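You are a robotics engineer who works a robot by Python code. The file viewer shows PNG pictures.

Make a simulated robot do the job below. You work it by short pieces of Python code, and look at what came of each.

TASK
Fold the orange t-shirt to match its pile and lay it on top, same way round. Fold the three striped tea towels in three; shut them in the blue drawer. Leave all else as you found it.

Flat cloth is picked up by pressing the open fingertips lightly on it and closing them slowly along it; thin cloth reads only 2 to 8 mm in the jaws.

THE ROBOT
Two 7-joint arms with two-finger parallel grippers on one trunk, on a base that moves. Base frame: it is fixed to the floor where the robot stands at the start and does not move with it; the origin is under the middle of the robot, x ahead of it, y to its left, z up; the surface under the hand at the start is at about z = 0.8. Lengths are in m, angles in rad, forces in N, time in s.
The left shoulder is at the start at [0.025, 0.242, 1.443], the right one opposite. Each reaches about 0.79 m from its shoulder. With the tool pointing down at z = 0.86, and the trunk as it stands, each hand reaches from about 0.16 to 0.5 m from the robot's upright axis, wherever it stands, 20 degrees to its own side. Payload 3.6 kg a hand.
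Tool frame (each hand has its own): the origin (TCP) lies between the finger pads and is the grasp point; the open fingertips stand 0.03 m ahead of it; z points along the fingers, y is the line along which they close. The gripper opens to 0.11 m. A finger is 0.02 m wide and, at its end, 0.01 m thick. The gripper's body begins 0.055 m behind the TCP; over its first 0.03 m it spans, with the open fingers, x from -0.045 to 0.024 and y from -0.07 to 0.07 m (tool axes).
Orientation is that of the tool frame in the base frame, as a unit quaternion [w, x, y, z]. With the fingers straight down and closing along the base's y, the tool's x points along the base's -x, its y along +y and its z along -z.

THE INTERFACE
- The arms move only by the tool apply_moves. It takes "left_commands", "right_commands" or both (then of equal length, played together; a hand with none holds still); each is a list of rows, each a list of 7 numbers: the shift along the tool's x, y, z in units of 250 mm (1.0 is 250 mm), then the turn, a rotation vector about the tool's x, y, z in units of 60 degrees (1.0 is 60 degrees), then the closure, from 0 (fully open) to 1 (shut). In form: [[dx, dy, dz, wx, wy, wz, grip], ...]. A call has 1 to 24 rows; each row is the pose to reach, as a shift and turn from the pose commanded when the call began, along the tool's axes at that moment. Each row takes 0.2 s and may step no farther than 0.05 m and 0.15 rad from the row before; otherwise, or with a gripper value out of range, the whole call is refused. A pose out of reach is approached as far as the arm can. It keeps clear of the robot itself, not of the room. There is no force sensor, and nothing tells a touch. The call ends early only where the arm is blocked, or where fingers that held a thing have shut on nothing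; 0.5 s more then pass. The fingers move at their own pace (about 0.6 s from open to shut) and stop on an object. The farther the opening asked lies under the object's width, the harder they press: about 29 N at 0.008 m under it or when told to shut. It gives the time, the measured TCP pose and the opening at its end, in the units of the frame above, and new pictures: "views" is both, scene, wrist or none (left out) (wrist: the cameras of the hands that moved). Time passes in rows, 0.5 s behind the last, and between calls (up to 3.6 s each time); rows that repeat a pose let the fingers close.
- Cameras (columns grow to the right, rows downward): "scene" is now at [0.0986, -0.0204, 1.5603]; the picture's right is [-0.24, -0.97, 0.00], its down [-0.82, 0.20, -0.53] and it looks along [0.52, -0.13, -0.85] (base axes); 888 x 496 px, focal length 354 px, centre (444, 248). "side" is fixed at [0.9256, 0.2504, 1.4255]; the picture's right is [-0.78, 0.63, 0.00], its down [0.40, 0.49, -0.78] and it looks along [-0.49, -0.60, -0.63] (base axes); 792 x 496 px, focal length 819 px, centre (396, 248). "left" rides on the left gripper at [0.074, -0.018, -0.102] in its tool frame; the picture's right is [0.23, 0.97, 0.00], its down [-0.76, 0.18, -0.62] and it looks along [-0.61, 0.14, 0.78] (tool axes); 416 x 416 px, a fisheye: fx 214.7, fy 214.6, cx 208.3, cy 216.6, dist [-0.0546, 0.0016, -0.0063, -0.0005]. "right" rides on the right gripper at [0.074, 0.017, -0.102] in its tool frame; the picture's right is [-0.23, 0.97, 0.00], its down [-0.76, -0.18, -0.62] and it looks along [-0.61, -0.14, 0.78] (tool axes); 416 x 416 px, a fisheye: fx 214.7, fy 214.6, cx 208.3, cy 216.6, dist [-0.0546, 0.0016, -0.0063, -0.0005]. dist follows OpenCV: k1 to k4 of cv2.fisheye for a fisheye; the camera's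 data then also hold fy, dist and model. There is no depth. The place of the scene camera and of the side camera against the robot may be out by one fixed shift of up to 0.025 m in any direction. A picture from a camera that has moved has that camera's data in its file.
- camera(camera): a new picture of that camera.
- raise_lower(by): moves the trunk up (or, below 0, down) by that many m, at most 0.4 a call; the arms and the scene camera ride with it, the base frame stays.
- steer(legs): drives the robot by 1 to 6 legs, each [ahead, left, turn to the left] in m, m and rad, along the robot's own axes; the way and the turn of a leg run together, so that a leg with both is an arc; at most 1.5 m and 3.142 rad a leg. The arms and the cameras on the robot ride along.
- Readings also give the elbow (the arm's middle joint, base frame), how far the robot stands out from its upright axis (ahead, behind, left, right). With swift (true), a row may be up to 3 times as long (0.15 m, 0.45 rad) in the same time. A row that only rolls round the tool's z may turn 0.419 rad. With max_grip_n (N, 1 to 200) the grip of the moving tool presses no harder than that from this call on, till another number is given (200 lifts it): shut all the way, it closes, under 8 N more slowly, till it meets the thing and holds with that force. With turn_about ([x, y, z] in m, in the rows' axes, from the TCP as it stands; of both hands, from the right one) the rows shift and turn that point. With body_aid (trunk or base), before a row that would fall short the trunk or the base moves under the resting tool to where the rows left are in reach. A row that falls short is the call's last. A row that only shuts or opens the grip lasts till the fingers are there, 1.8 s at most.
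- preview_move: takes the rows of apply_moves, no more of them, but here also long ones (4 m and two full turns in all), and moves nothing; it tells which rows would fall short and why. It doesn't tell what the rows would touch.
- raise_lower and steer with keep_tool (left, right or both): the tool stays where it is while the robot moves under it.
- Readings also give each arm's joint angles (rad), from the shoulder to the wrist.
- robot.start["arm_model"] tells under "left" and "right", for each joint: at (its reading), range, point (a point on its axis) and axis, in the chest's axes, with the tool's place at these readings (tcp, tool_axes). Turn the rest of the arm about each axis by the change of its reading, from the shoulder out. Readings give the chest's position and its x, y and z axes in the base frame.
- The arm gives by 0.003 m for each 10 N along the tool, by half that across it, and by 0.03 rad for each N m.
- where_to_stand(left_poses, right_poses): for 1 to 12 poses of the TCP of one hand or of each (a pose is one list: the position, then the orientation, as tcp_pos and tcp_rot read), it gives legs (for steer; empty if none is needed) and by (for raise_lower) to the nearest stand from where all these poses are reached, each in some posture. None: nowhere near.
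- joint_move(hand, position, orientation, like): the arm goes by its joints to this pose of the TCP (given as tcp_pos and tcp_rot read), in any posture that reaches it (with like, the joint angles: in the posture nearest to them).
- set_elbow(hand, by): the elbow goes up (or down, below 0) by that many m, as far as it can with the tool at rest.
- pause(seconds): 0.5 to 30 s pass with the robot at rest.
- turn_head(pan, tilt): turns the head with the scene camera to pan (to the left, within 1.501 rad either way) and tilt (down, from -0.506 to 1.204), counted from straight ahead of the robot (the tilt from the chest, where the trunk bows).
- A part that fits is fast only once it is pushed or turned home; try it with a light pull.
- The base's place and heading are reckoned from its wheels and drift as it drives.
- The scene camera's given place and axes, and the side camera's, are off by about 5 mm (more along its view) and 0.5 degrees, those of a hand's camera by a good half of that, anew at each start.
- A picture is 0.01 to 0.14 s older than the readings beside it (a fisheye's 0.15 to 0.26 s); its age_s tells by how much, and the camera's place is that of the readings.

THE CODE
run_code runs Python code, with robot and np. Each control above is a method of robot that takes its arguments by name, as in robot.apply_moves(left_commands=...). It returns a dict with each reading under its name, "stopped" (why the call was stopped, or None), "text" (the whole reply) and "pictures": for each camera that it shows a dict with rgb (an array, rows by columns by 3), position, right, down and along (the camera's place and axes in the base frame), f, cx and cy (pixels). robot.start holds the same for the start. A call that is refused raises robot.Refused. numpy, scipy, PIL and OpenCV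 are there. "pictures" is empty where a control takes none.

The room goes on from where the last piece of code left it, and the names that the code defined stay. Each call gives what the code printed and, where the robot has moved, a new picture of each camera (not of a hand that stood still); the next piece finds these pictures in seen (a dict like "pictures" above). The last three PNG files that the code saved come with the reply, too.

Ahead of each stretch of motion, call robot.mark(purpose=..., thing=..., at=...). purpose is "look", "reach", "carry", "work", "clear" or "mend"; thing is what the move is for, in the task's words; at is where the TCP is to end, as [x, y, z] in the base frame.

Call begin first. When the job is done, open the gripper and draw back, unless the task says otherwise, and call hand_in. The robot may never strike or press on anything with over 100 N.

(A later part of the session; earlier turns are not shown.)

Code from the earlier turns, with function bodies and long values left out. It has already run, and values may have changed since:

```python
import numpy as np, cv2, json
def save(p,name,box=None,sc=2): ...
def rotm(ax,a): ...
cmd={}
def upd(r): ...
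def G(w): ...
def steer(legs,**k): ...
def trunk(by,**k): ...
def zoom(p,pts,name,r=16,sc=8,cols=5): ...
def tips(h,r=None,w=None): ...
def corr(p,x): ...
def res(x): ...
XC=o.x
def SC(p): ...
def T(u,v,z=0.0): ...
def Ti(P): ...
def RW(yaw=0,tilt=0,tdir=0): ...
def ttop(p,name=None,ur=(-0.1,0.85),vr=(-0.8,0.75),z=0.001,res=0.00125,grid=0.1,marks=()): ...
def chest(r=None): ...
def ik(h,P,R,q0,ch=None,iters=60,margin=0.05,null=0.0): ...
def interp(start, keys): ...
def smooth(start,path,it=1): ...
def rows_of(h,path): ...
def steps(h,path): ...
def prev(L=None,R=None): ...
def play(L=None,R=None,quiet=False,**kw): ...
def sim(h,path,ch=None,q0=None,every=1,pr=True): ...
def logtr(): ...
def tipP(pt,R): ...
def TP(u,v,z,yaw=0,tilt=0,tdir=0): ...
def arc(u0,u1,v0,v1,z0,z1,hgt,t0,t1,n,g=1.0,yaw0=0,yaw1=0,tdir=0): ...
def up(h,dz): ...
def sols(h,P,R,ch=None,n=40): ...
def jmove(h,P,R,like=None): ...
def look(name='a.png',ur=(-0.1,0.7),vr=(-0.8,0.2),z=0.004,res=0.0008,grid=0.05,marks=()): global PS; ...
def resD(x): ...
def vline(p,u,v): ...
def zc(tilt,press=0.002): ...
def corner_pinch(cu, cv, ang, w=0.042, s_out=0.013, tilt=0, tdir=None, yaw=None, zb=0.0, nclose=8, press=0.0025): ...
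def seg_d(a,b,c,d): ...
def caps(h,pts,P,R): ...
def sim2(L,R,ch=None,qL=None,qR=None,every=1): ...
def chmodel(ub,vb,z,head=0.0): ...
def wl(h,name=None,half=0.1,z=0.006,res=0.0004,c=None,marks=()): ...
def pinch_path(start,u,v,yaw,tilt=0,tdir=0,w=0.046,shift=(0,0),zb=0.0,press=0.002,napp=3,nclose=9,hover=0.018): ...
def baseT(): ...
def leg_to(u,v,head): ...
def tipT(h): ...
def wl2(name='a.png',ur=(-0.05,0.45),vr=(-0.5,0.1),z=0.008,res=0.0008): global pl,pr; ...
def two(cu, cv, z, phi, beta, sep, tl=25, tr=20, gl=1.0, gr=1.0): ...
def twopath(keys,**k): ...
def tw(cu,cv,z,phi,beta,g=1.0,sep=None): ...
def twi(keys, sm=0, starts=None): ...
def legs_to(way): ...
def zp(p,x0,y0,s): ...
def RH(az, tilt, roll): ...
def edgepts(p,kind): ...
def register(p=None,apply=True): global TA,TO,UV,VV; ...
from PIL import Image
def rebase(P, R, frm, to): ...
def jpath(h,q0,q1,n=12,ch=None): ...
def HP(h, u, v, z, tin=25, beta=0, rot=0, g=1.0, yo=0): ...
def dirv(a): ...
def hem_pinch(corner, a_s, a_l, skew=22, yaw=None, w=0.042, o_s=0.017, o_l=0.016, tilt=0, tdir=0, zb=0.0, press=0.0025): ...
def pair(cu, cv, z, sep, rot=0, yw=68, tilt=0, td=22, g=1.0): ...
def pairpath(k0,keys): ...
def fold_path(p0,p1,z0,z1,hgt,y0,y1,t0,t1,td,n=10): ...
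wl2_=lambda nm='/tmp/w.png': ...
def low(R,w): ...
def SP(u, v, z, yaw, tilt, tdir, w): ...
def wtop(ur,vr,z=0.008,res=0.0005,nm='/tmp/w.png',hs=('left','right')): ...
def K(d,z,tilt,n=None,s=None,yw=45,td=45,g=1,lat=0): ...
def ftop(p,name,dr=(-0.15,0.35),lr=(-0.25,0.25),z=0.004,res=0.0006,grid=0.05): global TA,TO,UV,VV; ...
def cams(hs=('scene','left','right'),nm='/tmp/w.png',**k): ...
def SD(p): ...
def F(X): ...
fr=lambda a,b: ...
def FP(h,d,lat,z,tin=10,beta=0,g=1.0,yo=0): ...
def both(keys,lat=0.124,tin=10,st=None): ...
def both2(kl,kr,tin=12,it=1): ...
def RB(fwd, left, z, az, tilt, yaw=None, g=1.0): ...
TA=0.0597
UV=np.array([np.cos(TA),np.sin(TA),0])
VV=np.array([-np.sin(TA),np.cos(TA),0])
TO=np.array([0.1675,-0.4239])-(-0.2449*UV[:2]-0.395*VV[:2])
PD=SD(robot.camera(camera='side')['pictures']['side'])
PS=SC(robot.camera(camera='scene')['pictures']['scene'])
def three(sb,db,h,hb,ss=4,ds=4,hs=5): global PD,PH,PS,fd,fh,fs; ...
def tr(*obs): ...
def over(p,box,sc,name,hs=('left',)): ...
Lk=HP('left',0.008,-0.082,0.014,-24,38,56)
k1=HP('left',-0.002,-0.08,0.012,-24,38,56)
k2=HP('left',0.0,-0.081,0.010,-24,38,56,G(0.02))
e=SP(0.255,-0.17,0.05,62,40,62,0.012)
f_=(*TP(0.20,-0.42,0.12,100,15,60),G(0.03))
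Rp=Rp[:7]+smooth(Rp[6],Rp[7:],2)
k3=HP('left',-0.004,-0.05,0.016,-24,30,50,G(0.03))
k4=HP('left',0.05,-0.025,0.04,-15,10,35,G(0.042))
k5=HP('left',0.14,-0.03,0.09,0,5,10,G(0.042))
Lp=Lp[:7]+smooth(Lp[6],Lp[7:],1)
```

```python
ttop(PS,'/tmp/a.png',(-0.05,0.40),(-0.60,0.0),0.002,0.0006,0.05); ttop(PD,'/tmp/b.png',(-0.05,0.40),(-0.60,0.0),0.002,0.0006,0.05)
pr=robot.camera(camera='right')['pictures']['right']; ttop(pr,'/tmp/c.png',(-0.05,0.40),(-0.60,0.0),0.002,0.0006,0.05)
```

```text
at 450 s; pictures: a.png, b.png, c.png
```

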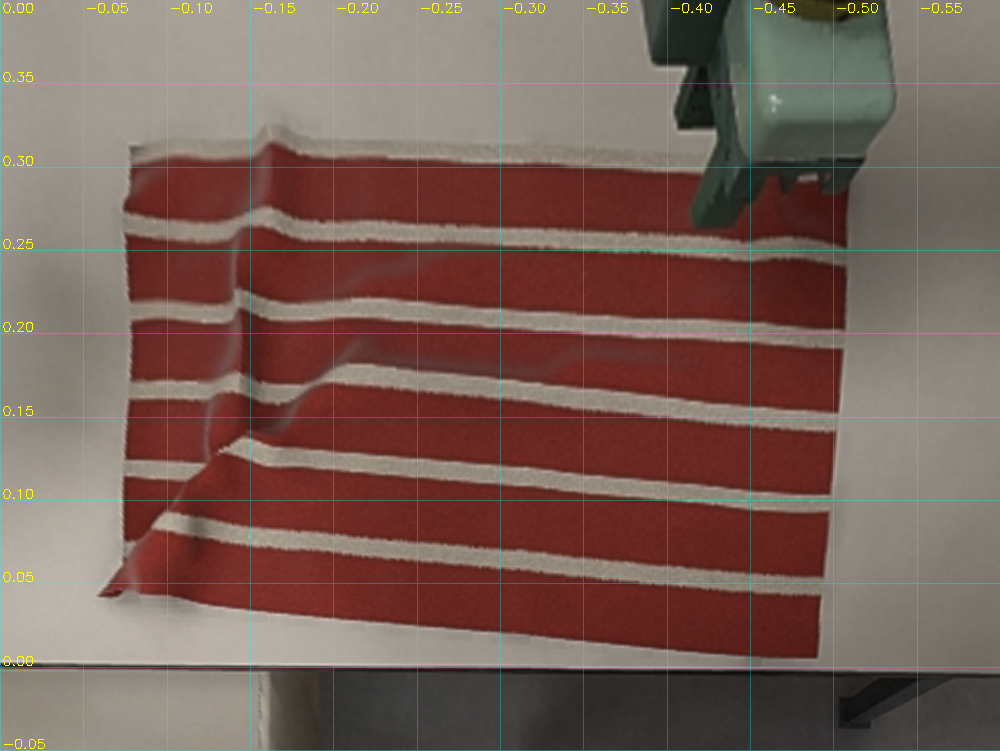

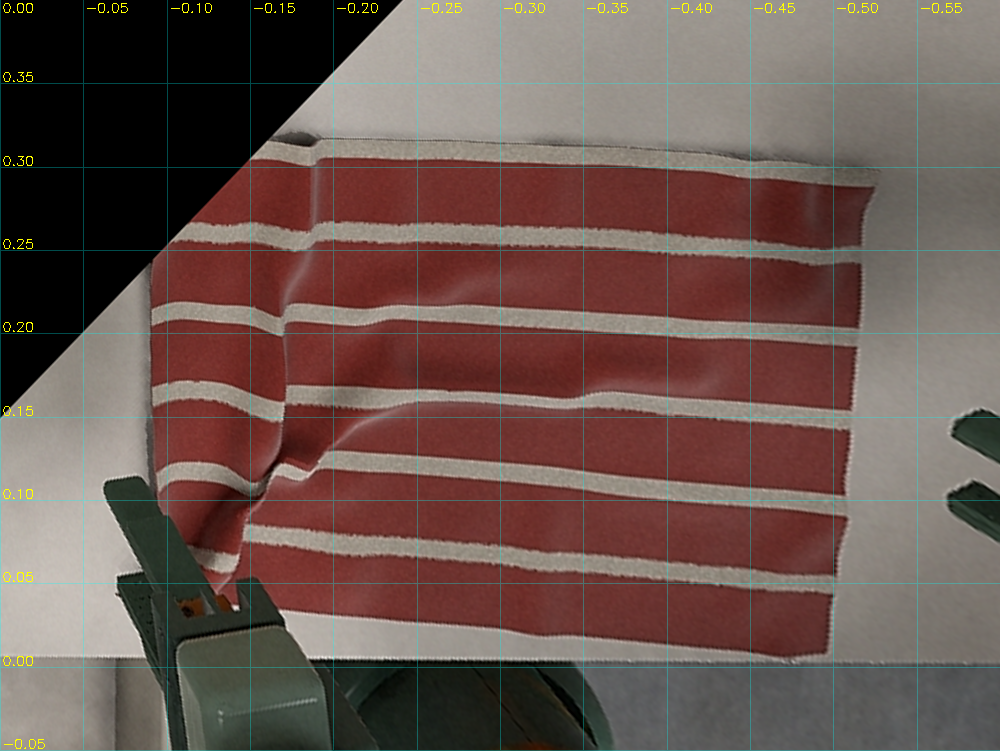

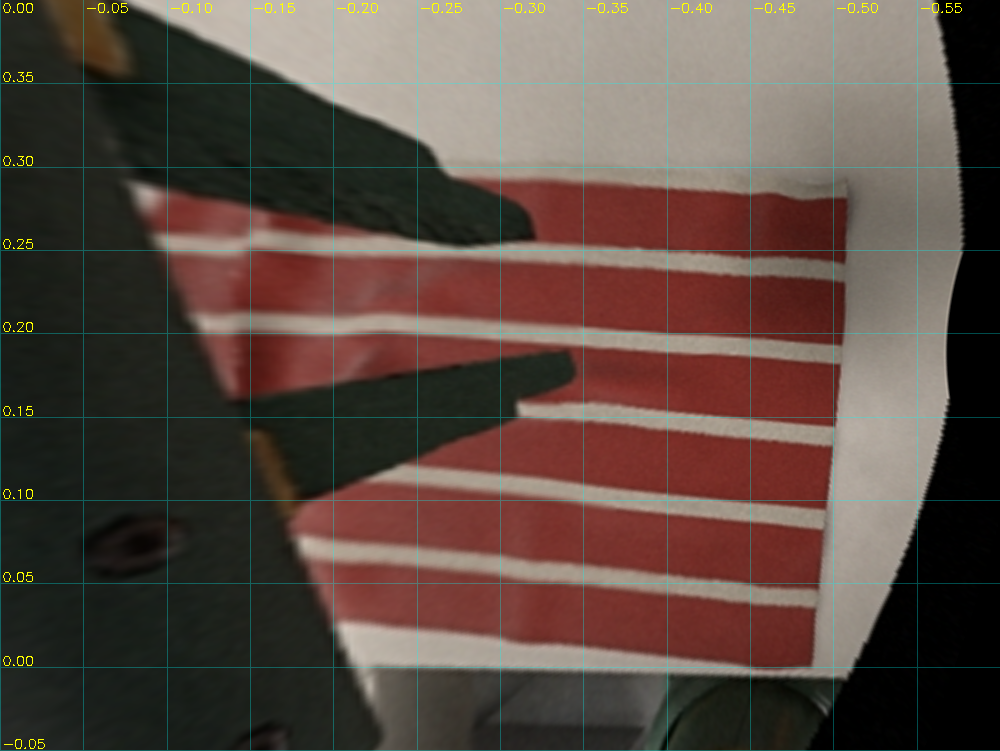

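```python
w42=G(0.042)
def PZ(u,v,z,yaw,tilt,tdir,g): return (*TP(u,v,z+0.01*np.sin(np.radians(abs(tilt))),yaw,tilt,tdir),g)
aL=PZ(0.284,-0.362,0.035,-184,10,-4,w42); aR=PZ(0.033,-0.344,0.035,176,0,-4,w42)
mL=PZ(0.27,-0.2,0.10,-135,10,-20,w42); mR=PZ(0.09,-0.41,0.09,145,3,0,w42)
Lp=smooth(cmd['left'],interp(cmd['left'],[(*mL,8),(*aL,7)]),2)
Rp=smooth(cmd['right'],interp(cmd['right'],[(*mR,6),(*aR,6)]),2)
qL,qR=sim2(Lp,Rp,every=4); prev(Lp,Rp)
print('lift')
def PAIR(c,ang,z,sp,tl,tr_,gl=1.0,gr=1.0):
    d=dirv(ang); a=np.array(c)+d*sp/2; b=np.array(c)-d*sp/2
    return PZ(a[0],a[1],z,ang-180,tl,ang,gl),PZ(b[0],b[1],z,ang+180,tr_,ang,gr)
ks=[((0.16,-0.35),-4,0.0,10,0),((0.19,-0.33),0,0.12,12,0),((0.22,-0.35),8,0.24,18,0),((0.225,-0.39),12,0.33,22,-5)]
ps=[PAIR(k[0],k[1],k[2],0.25,k[3],k[4]) for k in ks]
L2=interp(Lp[-1],[(*p[0],4) for p in ps]); R2=interp(Rp[-1],[(*p[1],4) for p in ps])
qL,qR=sim2(L2,R2,None,qL,qR,every=4)
print('drawer')
for zc_ in (1.2,1.1):
    ch=chmodel(-0.247,-0.398,zc_,78)
    ks=[((-0.22,0.07),90,0.33-1.2+zc_,22,-5),((-0.24,0.07),90,0.175,22,0),((-0.17,0.07),90,0.13,22,0),((-0.055,0.07),90,0.025,22,0),((-0.145,0.07),90,-0.028,22,0),((-0.215,0.07),90,-0.098,22,0)]
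    ps=[PAIR(k[0],k[1],k[2],0.25,k[3],k[4]) for k in ks]
    L3=interp(ps[0][0],[(*p[0],4) for p in ps]); R3=interp(ps[0][1],[(*p[1],4) for p in ps])
    sim2(L3[3:],R3[3:],ch,qL,qR,every=4)
```

```text
0 L [ 1.6  1.3 -1.8  2.1  1.7 -1.5 -0.2] e0.000 [-0.07  0.14  0.39] R [ 1.5  0.4 -1.6  1.9  1.8 -1.6  0.1] e0.000 [ 0.11 -0.75  0.34] gap 0.296
4 L [ 1.6  1.  -1.7  2.   1.7 -1.5 -0.5] e0.000 [0.01 0.09 0.37] R [ 1.5  0.3 -1.7  2.   1.8 -1.8 -0.1] e0.000 [ 0.12 -0.71  0.34] gap 0.180
8 L [ 1.5  0.7 -1.6  1.8  1.7 -1.6 -0.9] e0.000 [0.07 0.02 0.35] R [ 1.4  0.1 -1.7  2.   1.8 -1.8 -0.3] e0.000 [ 0.12 -0.66  0.31] gap 0.137
12 L [ 1.4  0.4 -1.6  1.6  1.7 -1.6 -1.3] e0.000 [ 0.11 -0.06  0.32] R [ 1.3  0.  -1.8  1.9  1.7 -1.8 -0.6] e0.000 [ 0.11 -0.62  0.28] gap 0.095
14 L [ 1.4  0.3 -1.6  1.4  1.6 -1.6 -1.5] e0.000 [ 0.12 -0.11  0.31] R [ 1.3  0.  -1.8  1.9  1.7 -1.8 -0.6] e0.000 [ 0.11 -0.62  0.28] gap 0.084
left 15 steps [0.026 0.123]
right 15 steps [0.019 0.138]
every row is in reach
lift
0 L [ 1.4  0.3 -1.6  1.4  1.6 -1.6 -1.5] e0.000 [ 0.12 -0.11  0.3 ] R [ 1.3  0.  -1.8  1.9  1.7 -1.8 -0.6] e0.000 [ 0.1  -0.62  0.27] gap 0.083
4 L [ 1.4  0.3 -1.6  1.4  1.6 -1.6 -1.5] e0.000 [ 0.11 -0.1   0.3 ] R [ 1.3  0.  -1.7  1.9  1.7 -1.9 -0.6] e0.000 [ 0.1  -0.62  0.27] gap 0.079
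8 L [ 1.6  0.3 -1.5  1.5  1.8 -1.8 -1.4] e0.000 [ 0.13 -0.08  0.37] R [ 1.6  0.  -1.6  1.9  2.1 -1.9 -0.7] e0.000 [ 0.13 -0.62  0.37] gap 0.073
12 L [ 1.8  0.3 -1.5  1.4  2.  -1.9 -1.2] e0.000 [ 0.13 -0.1   0.44] R [ 1.9  0.2 -1.5  1.9  2.5 -2.  -0.9] e0.000 [ 0.13 -0.67  0.46] gap 0.055
15 L [ 2.   0.2 -1.5  1.3  2.1 -2.  -1.2] e0.000 [ 0.12 -0.13  0.48] R [ 2.1  0.3 -1.5  1.9  2.7 -2.  -1.1] e0.000 [ 0.1  -0.7   0.52] gap 0.041
drawer
0 L [ 2.   0.4 -1.5  1.5  2.1 -2.  -1.2] e0.000 [-0.49  0.02  0.48] R [ 2.1  0.1 -1.5  1.7  2.7 -2.  -1. ] e0.000 [ 0.06 -0.1   0.52] gap 0.041
4 L [ 1.7  0.5 -1.6  1.6  1.7 -1.8 -1.2] e0.000 [-0.52  0.03  0.39] R [ 1.8  0.  -1.6  1.9  2.2 -1.8 -1. ] e0.000 [ 0.05 -0.07  0.42] gap 0.049
8 L [ 1.6  0.2 -1.6  1.4  1.6 -1.7 -1.2] e0.000 [-0.45  0.03  0.36] R [ 1.7  0.2 -1.7  2.   2.  -1.8 -1. ] e0.000 [ 0.12 -0.09  0.38] gap 0.049
12 L [ 1.4 -0.3 -1.6  0.6  1.3 -1.4 -1.5] e0.000 [-0.29 -0.04  0.3 ] R [ 1.4  0.6 -1.7  2.   1.7 -1.7 -1.3] e0.000 [ 0.21 -0.16  0.31] gap 0.042
16 L [ 1.3  0.  -1.6  1.   1.2 -1.4 -1.4] e0.000 [-0.4  -0.    0.27] R [ 1.2  0.3 -1.7  1.8  1.6 -1.7 -1.2] e0.000 [ 0.13 -0.13  0.25] gap 0.049
20 L [ 1.1  0.2 -1.6  1.1  1.1 -1.2 -1.4] e0.000 [-0.45 -0.01  0.23] R [ 1.   0.1 -1.7  1.5  1.4 -1.6 -1.3] e0.000 [ 0.05 -0.14  0.2 ] gap 0.048
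0 L [ 2.1  0.4 -1.5  1.6  2.2 -2.1 -1. ] e0.000 [-0.5   0.05  0.39] R [ 2.2  0.1 -1.5  1.8  2.7 -2.  -0.9] e0.000 [ 0.07 -0.07  0.43] gap 0.041
4 L [ 2.   0.5 -1.6  1.8  2.  -2.  -1. ] e0.000 [-0.52  0.06  0.36] R [ 2.1  0.  -1.5  1.9  2.5 -1.9 -0.9] e0.000 [ 0.05 -0.05  0.4 ] gap 0.049
8 L [ 1.9  0.3 -1.6  1.6  1.9 -1.9 -1. ] e0.000 [-0.46  0.07  0.33] R [ 2.   0.2 -1.6  2.1  2.4 -1.8 -0.9] e0.000 [ 0.12 -0.06  0.36] gap 0.049
12 L [ 1.7 -0.1 -1.6  1.1  1.6 -1.7 -1.2] e0.000 [-0.33  0.04  0.26] R [ 1.8  0.6 -1.7  2.3  2.  -1.8 -1.1] e0.000 [ 0.23 -0.12  0.27] gap 0.049
16 L [ 1.6  0.2 -1.7  1.4  1.5 -1.7 -1.1] e0.000 [-0.43  0.06  0.23] R [ 1.6  0.3 -1.8  2.1  1.8 -1.8 -1. ] e0.000 [ 0.14 -0.07  0.23] gap 0.049
20 L [ 1.5  0.4 -1.7  1.5  1.3 -1.5 -1.1] e0.000 [-0.49  0.05  0.19] R [ 1.4  0.1 -1.8  1.9  1.7 -1.8 -1. ] e0.000 [ 0.07 -0.06  0.17] gap 0.049
at 450 s; pictures: scene, side
```

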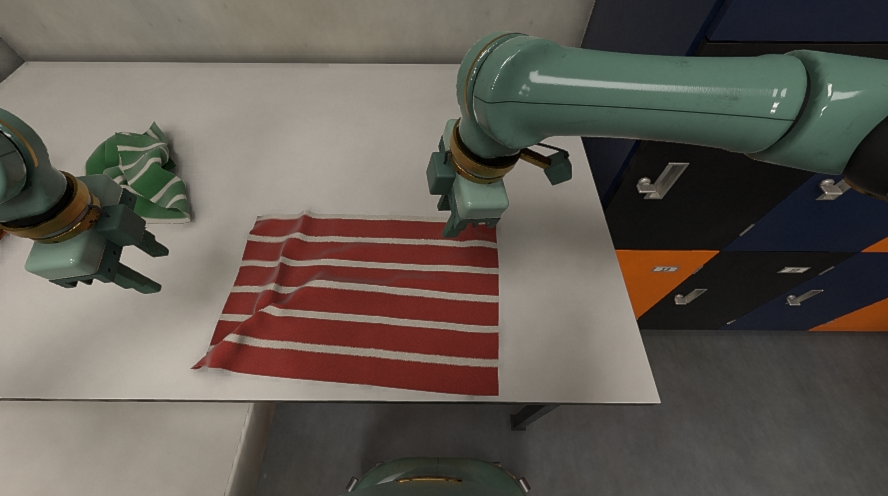

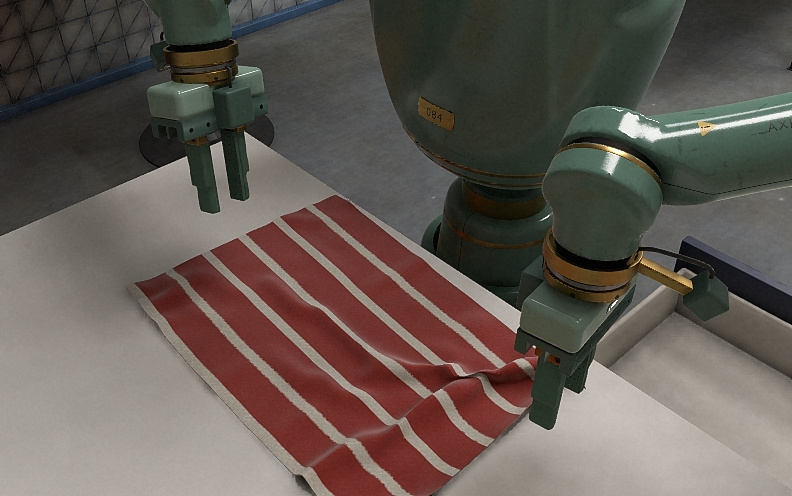

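```python
robot.mark(purpose='reach',thing='red striped tea towel, one-third line',at=list(aR[0]))
play(Lp,Rp)
wtop((-0.03,0.35),(-0.55,-0.22),z=0.002,res=0.0005)
```

```text
t 453.6 stopped None base [0.1672, -0.4312, 0.054] chest [0.2158, -0.4278, 1.2035] pitch 7.7 trunk [-0.317, 0.446] out [0.6, 0.31, 0.36, 0.3]
  left [ 0.6898 -0.363   0.8668] err mm [ 0.5 -1.   0.5] rot err 0.003 w 0.0422 elbow [0.5189, -0.1192, 1.128] q [1.482, 0.25, -1.731, 1.424, 1.655, -1.503, -1.508]
  right [ 0.4427 -0.3602  0.8648] err mm [-0.1 -0.6 -0.2] rot err 0.003 w 0.0426 elbow [0.5391, -0.6299, 1.0899] q [1.361, 0.023, -1.787, 1.92, 1.735, -1.798, -0.565]
at 454 s; pictures: scene, right, left, side, w.png
```

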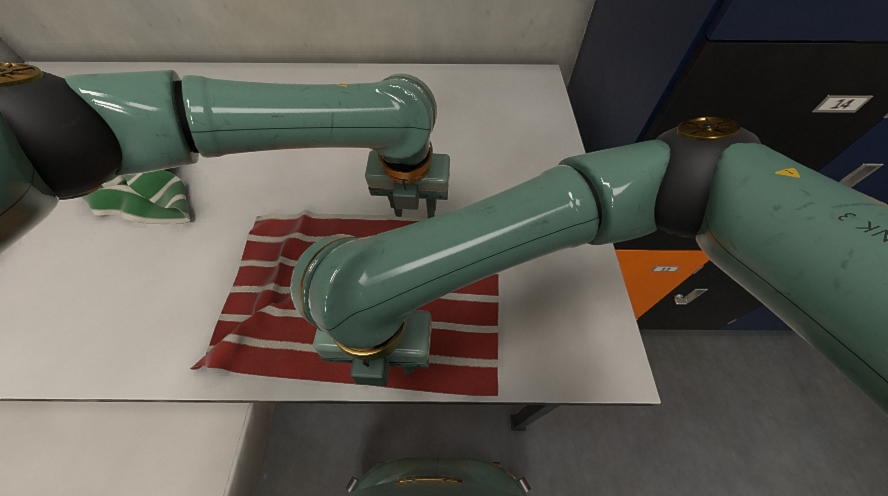

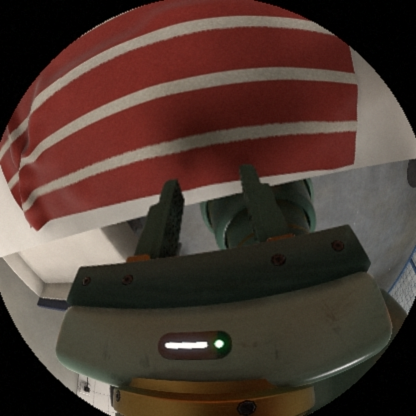

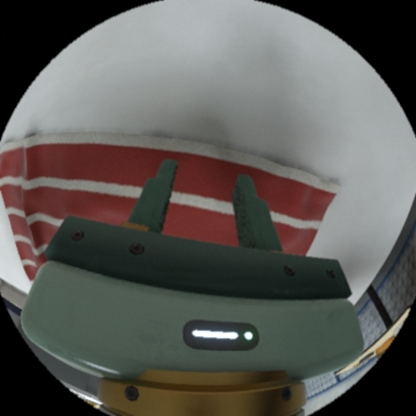

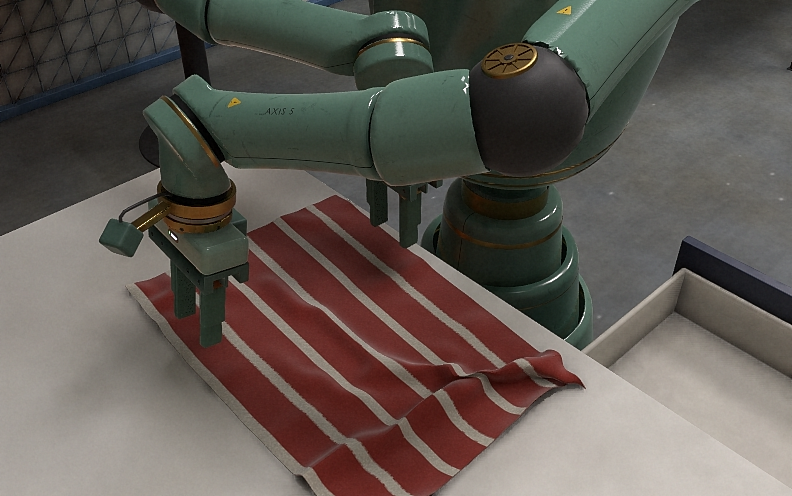

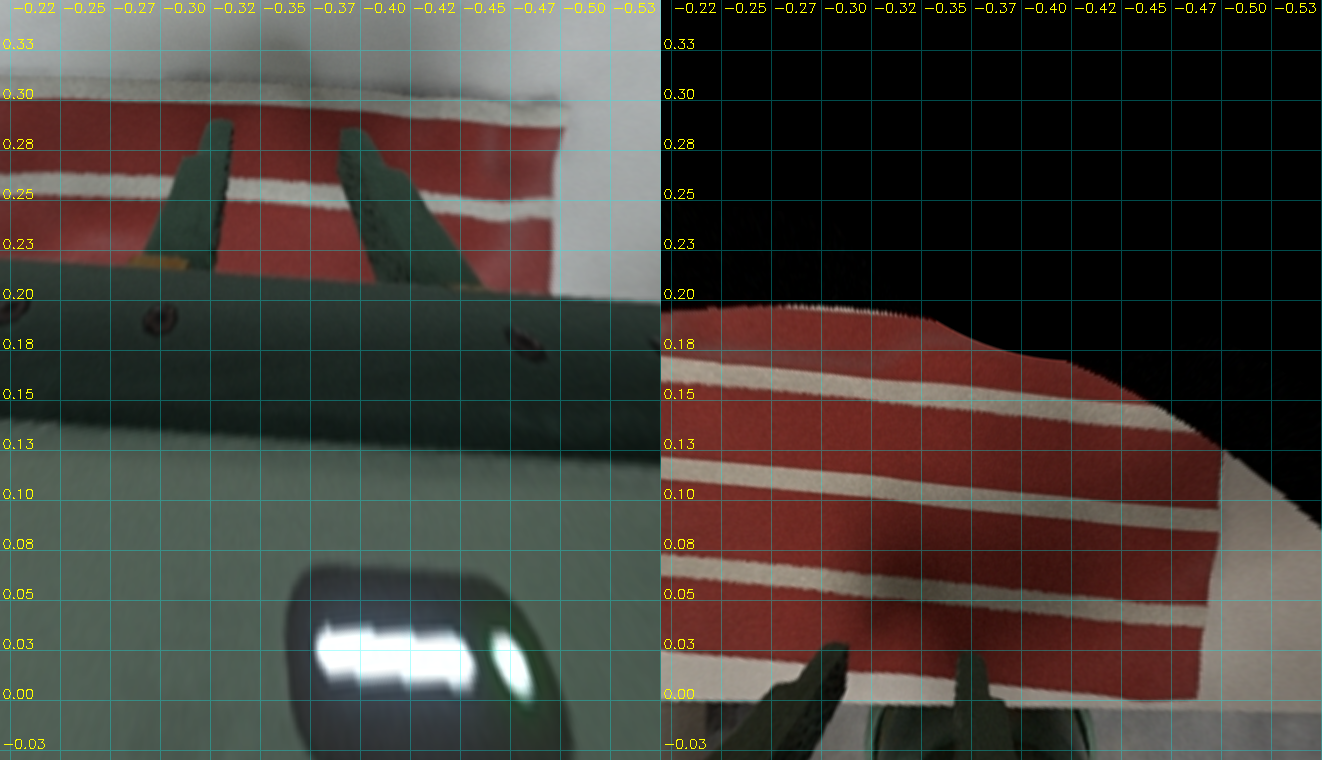

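```python
def pinch2(pl,pr_,n=9):
    L=interp(cmd['left'],[(*pl(0.008),2),(*pl(0),2),(None,None,None,1),(None,None,1.0,n),(None,None,None,1)])
    R=interp(cmd['right'],[(*pr_(0.008),2),(*pr_(0),2),(None,None,None,1),(None,None,1.0,n),(None,None,None,1)])
    return L,R
Lp,Rp=pinch2(lambda h:PZ(0.287,-0.353,0.0+h,-183,10,-3,w42),lambda h:PZ(0.031,-0.345,0.0+h,176,0,-4,w42))
if prev(Lp,Rp):
    robot.mark(purpose='reach',thing='red striped tea towel, one-third line',at=list(Rp[-1][0]))
    play(Lp,Rp)
```

```text
left 15 steps [0.014 0.009]
right 15 steps [0.014 0.   ]
every row is in reach
t 459.3 stopped None base [0.1672, -0.4312, 0.054] chest [0.2153, -0.4278, 1.2034] pitch 7.6 trunk [-0.317, 0.446] out [0.61, 0.31, 0.36, 0.3]
  left [ 0.6927 -0.3544  0.8339] err mm [ 1.  -1.5  2.6] rot err 0.006 w 0.0023 elbow [0.5151, -0.1201, 1.112] q [1.431, 0.246, -1.763, 1.365, 1.593, -1.417, -1.557]
  right [ 0.4403 -0.3615  0.8305] err mm [-0.6 -0.7  0.5] rot err 0.003 w 0.0023 elbow [0.528, -0.6349, 1.0628] q [1.271, 0.033, -1.815, 1.869, 1.627, -1.768, -0.614]
at 459 s; pictures: scene, right, left, side
```

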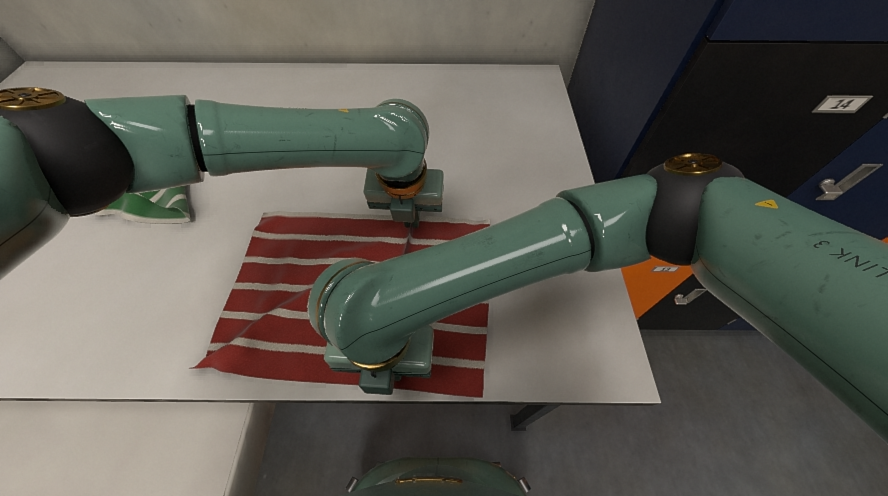

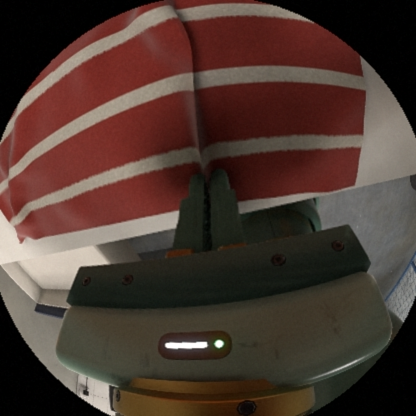

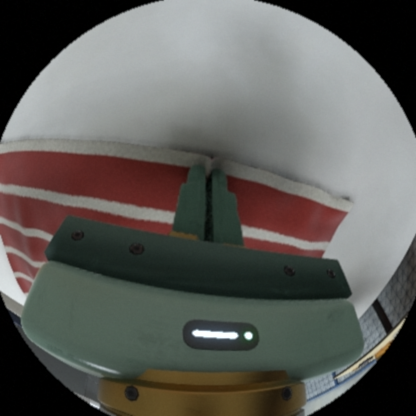

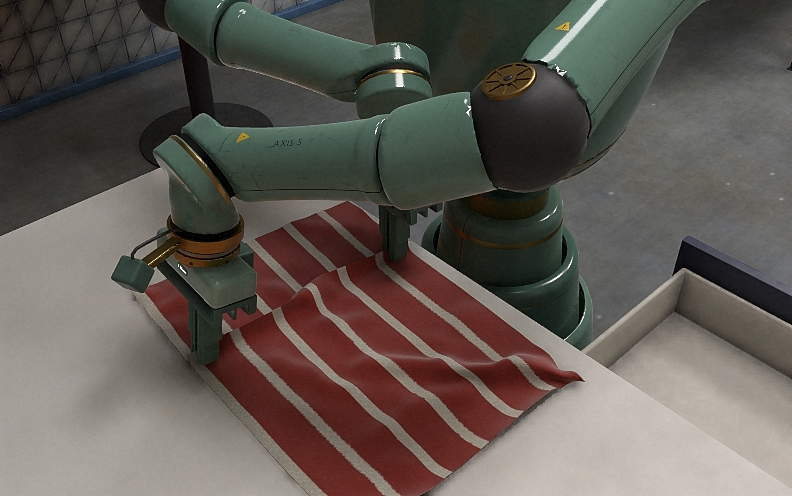

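```python
SPC=0.2565
ks=[((0.162,-0.345),-2,0.03,10,0,2),((0.185,-0.33),0,0.13,10,0,4),((0.21,-0.35),6,0.24,12,0,5),((0.225,-0.385),12,0.325,14,0,5)]
ps=[PAIR(k[0],k[1],k[2],SPC,k[3],k[4]) for k in ks]
Lp=smooth(cmd['left'],interp(cmd['left'],[(*p[0],k[5]) for p,k in zip(ps,ks)])); Rp=smooth(cmd['right'],interp(cmd['right'],[(*p[1],k[5]) for p,k in zip(ps,ks)]))
sim2(Lp,Rp,every=5)
if prev(Lp,Rp):
    robot.mark(purpose='carry',thing='red striped tea towel, to the blue drawer',at=list(Rp[-1][0]))
    play(Lp,Rp)
```

```text
0 L [ 1.4  0.3 -1.7  1.4  1.6 -1.5 -1.5] e0.000 [ 0.12 -0.11  0.32] R [ 1.3  0.  -1.8  1.9  1.7 -1.8 -0.6] e0.000 [ 0.1  -0.62  0.27] gap 0.091
5 L [ 1.6  0.3 -1.6  1.5  1.9 -1.7 -1.5] e0.000 [ 0.13 -0.08  0.38] R [ 1.6  0.  -1.6  1.9  2.  -1.9 -0.6] e0.000 [ 0.13 -0.61  0.36] gap 0.087
10 L [ 1.8  0.3 -1.6  1.3  2.1 -1.9 -1.4] e0.000 [ 0.13 -0.1   0.44] R [ 1.9  0.1 -1.5  2.   2.4 -1.9 -0.8] e0.000 [ 0.13 -0.65  0.45] gap 0.080
15 L [ 2.   0.1 -1.5  1.1  2.2 -2.  -1.3] e0.000 [ 0.12 -0.15  0.48] R [ 2.1  0.3 -1.5  1.9  2.6 -2.  -1. ] e0.000 [ 0.1  -0.7   0.52] gap 0.072
left 16 steps [0.026 0.022]
right 16 steps [0.026 0.021]
every row is in reach
t 463.1 stopped None base [0.1672, -0.4312, 0.054] chest [0.2156, -0.428, 1.204] pitch 7.6 trunk [-0.317, 0.446] out [0.65, 0.31, 0.32, 0.35]
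  left [ 0.7546 -0.3567  1.157 ] err mm [ 1.  -0.5  0.5] rot err 0.005 w 0.0023 elbow [0.5169, -0.1557, 1.3] q [2.03, 0.133, -1.646, 1.119, 2.278, -1.943, -1.316]
  right [ 0.5138 -0.4228  1.1545] err mm [ 0.3  0.2 -0.5] rot err 0.003 w 0.0023 elbow [0.5461, -0.7061, 1.293] q [1.986, 0.265, -1.375, 1.937, 2.66, -2.129, -0.899]
at 463 s; pictures: scene, right, left, side
```

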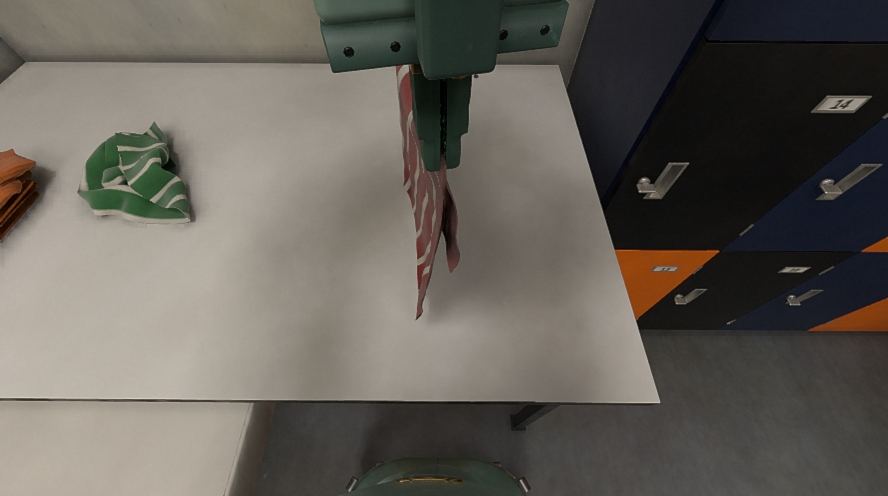

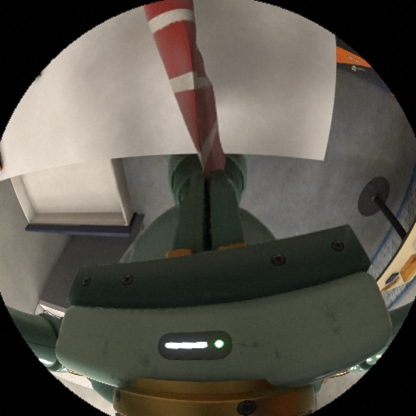

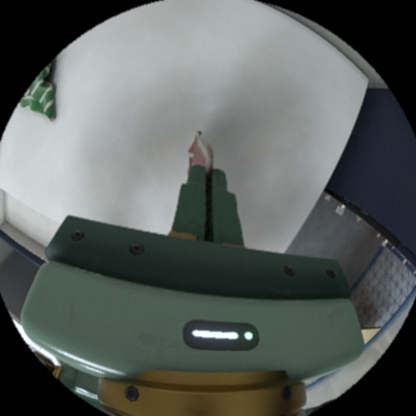

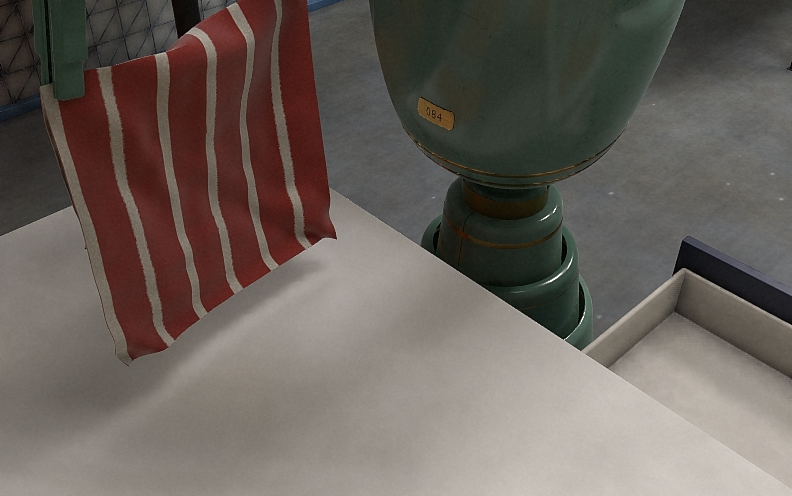

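```python
u0,v0,h0=baseT(); print(u0,v0,h0)
leg=leg_to(u0,v0,78); print(leg)
c=T(-0.22,-0.06,0.355)
robot.mark(purpose='carry',thing='red striped tea towel, to the blue drawer',at=list(c))
steer([leg]); print(baseT(), tipT('left'), tipT('right'))
```

```text
-0.24655333147691572 -0.39834622349377174 -0.45857695889065
[0.0, 0.0, 1.3693604943620015]
t 466.7 stopped None base [0.1686, -0.4307, 1.393] chest [0.1753, -0.3829, 1.2041] pitch 7.6 trunk [-0.317, 0.446] out [0.65, 0.29, 0.32, 0.35]
  left [0.2304 0.1573 1.1568] err mm [0. 0. 0.] rot err 0.0 w 0.0023 elbow [-0.0189, -0.027, 1.3] q [2.03, 0.136, -1.644, 1.122, 2.278, -1.943, -1.316]
  right [ 0.2392 -0.0914  1.1542] err mm [0. 0. 0.] rot err 0.0 w 0.0026 elbow [0.5219, -0.126, 1.293] q [1.986, 0.264, -1.375, 1.936, 2.658, -2.129, -0.897]
(np.float64(-0.2451250397555918), np.float64(-0.3979339338397691), np.float64(76.26047180912659)) [-0.14674997  0.19238841  0.32769827] [-0.15351097 -0.06370835  0.3242003 ]
at 467 s; pictures: scene, right, left, side
```

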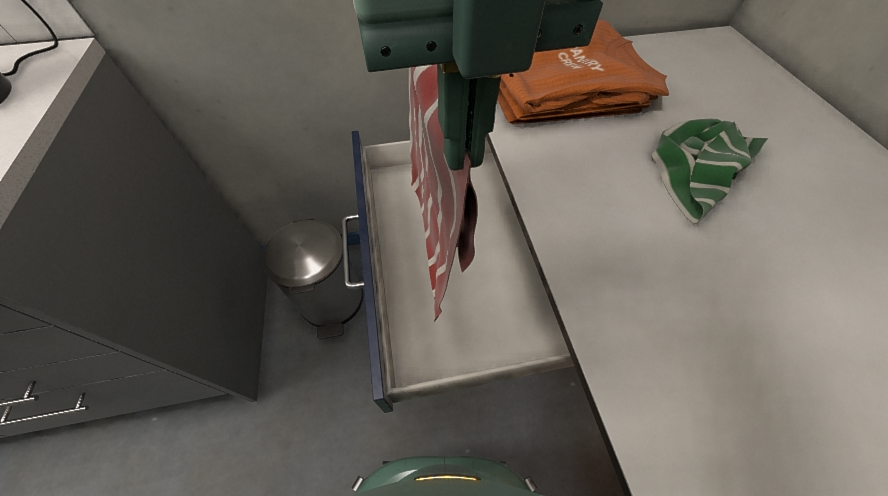

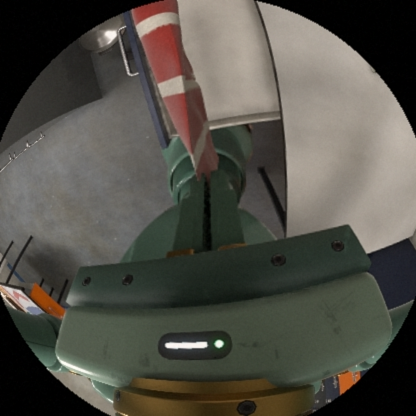

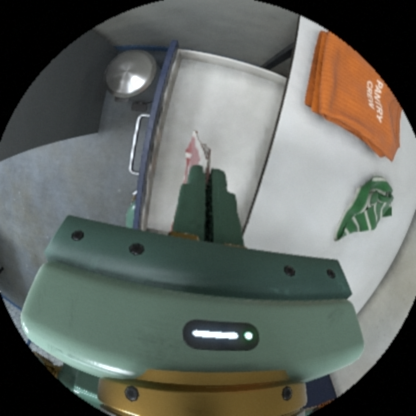

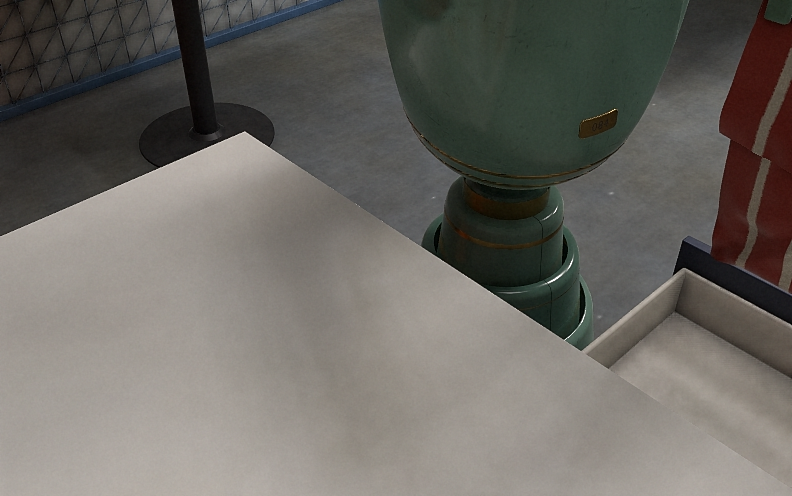

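```python
PS=SC(robot.camera(camera='scene')['pictures']['scene']); PL=robot.camera(camera='left')['pictures']['left']; PR=robot.camera(camera='right')['pictures']['right']
ur=(-0.40,0.10); vr=(-0.25,0.50)
Image.fromarray(np.vstack([ttop(p,None,ur,vr,z=0.0,res=0.0011,grid=0.05) for p in (PS,PL,PR)])).save('/tmp/a.png')
Image.fromarray(np.vstack([ttop(p,None,ur,vr,z=-0.115,res=0.0011,grid=0.05) for p in (PS,PL,PR)])).save('/tmp/b.png')
print(TA,TO)
```

```text
0.062003677806424524 [ 0.38859644 -0.01834182]
at 469 s; pictures: a.png, b.png
```

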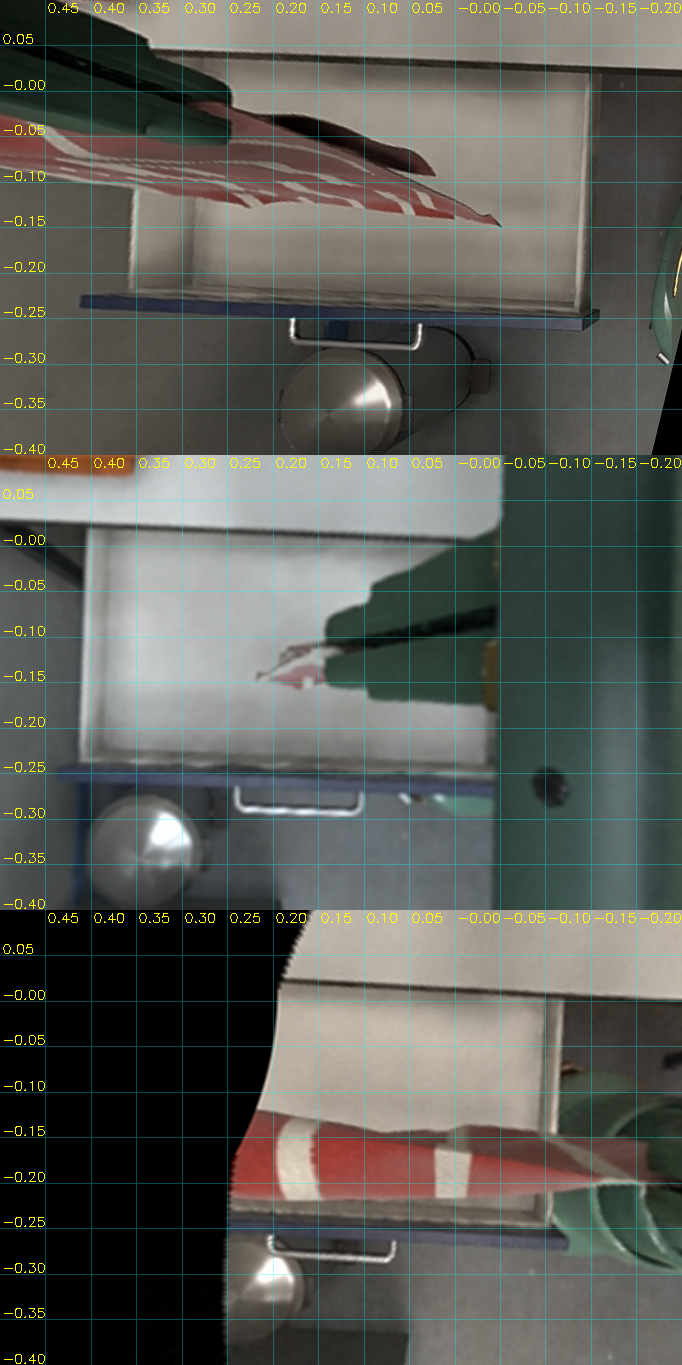

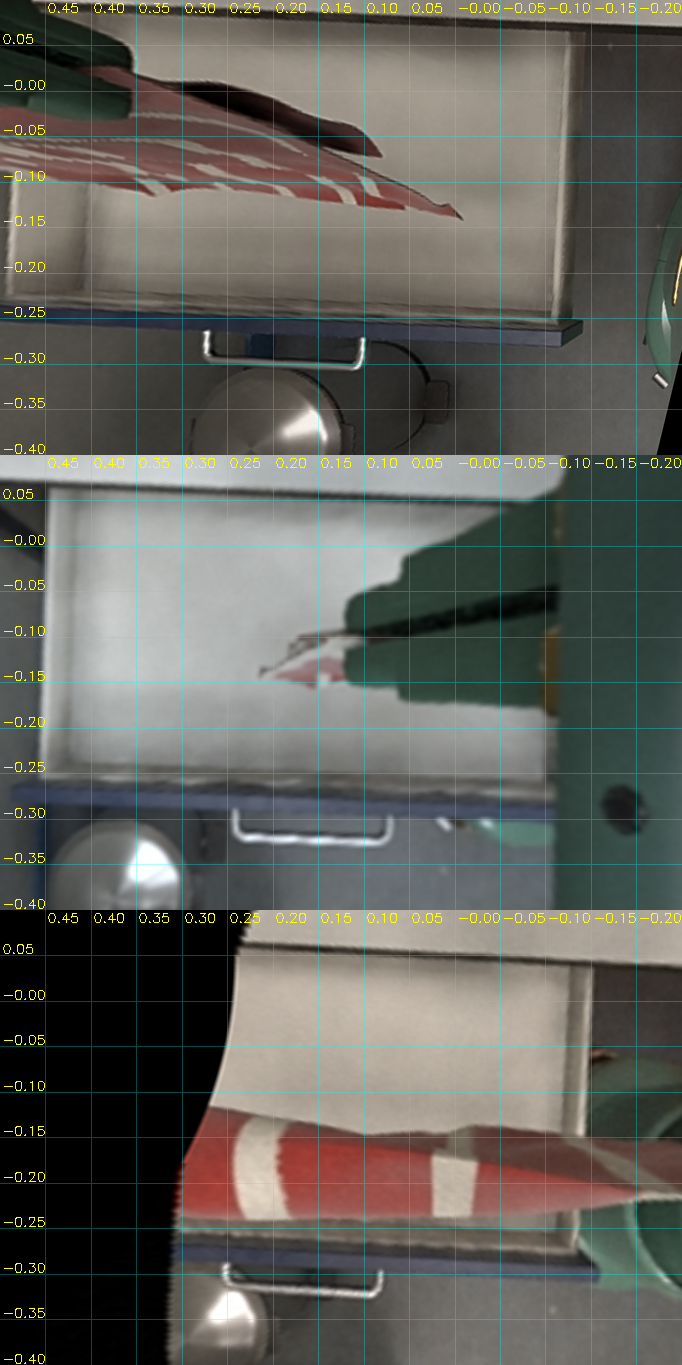

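```python
print(XC)
P0=robot.camera(camera='scene')['pictures']['scene']
print(P0['position'],PS['position'],PS['position']-P0['position'])
for p in (P0,PS,PL,PR):
    f=edgepts(p,'front'); print(len(f), np.polyfit(f[:,0],f[:,1],1).round(4) if len(f)>3 else f, f[:,0].min() if len(f) else '', f[:,0].max() if len(f) else '')
```

```text
[ 0.02108175 -0.00306352  0.00981732 -0.00887668 -0.00732766 -0.0006042 ]
[ 0.1955 -0.2759  1.3206] [ 0.21764938 -0.2719003   1.31399524] [ 0.02214938  0.0039997  -0.00660476]
29 [0.0473 0.0208] -0.2999999999999997 0.2600000000000008
24 [-0.1067  0.0093] -0.2999999999999997 0.24000000000000077
34 [0.0364 0.0111] -0.03999999999999948 0.6200000000000011
33 [0.0547 0.0154] -0.45999999999999985 0.18000000000000071
at 469 s; pictures: none, as the robot has not moved
```

```python
FR0=(TO.copy(),TA)
def setframe(to,ta):
    global TO,TA,UV,VV
    TO=np.array(to,float); TA=float(ta); UV=np.array([np.cos(TA),np.sin(TA),0]); VV=np.array([-np.sin(TA),np.cos(TA),0])
def reanchor(dth,du=0,dv=0):
    u0,v0,h0=baseT(); b=T(u0,v0)[:2]; ta=TA+dth; u0-=du; v0-=dv
    setframe(b-np.array([u0*np.cos(ta)-v0*np.sin(ta),u0*np.sin(ta)+v0*np.cos(ta)]),ta)
reanchor(-0.044,-0.004)
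SHB=np.array([0.004,-0.021,-0.0075])
def SC(p):
    q=corr(p,XC); h=np.radians(baseT()[2]); 
    # the fixed shift does not turn with the robot
    q['position']=q['position']-rotm([0,0,1],h)@SHB+SHB
    return q
PS=SC(P0)
for p in (PS,PL,PR):
    f=edgepts(p,'front'); print(len(f), np.polyfit(f[:,0],f[:,1],1).round(4))
print(baseT(),tipT('left'),tipT('right'))
Image.fromarray(np.vstack([ttop(p,None,ur,vr,z=-0.035,res=0.0011,grid=0.05) for p in (PS,PL,PR)])).save('/tmp/a.png')
Image.fromarray(np.vstack([ttop(p,None,ur,vr,z=-0.115,res=0.0011,grid=0.05) for p in (PS,PL,PR)])).save('/tmp/b.png')
save(P0,'/tmp/s.png',(330,50,620,430),3)
```

```text
35 [0.0113 0.0036]
34 [-0.0053 -0.0031]
32 [0.0113 0.0016]
(np.float64(-0.24112503975559182), np.float64(-0.39793393383976916), np.float64(78.78148610770221)) [-0.16881099  0.19614418  0.32769827] [-0.16430081 -0.06000211  0.3242003 ]
at 469 s; pictures: a.png, b.png, s.png
```

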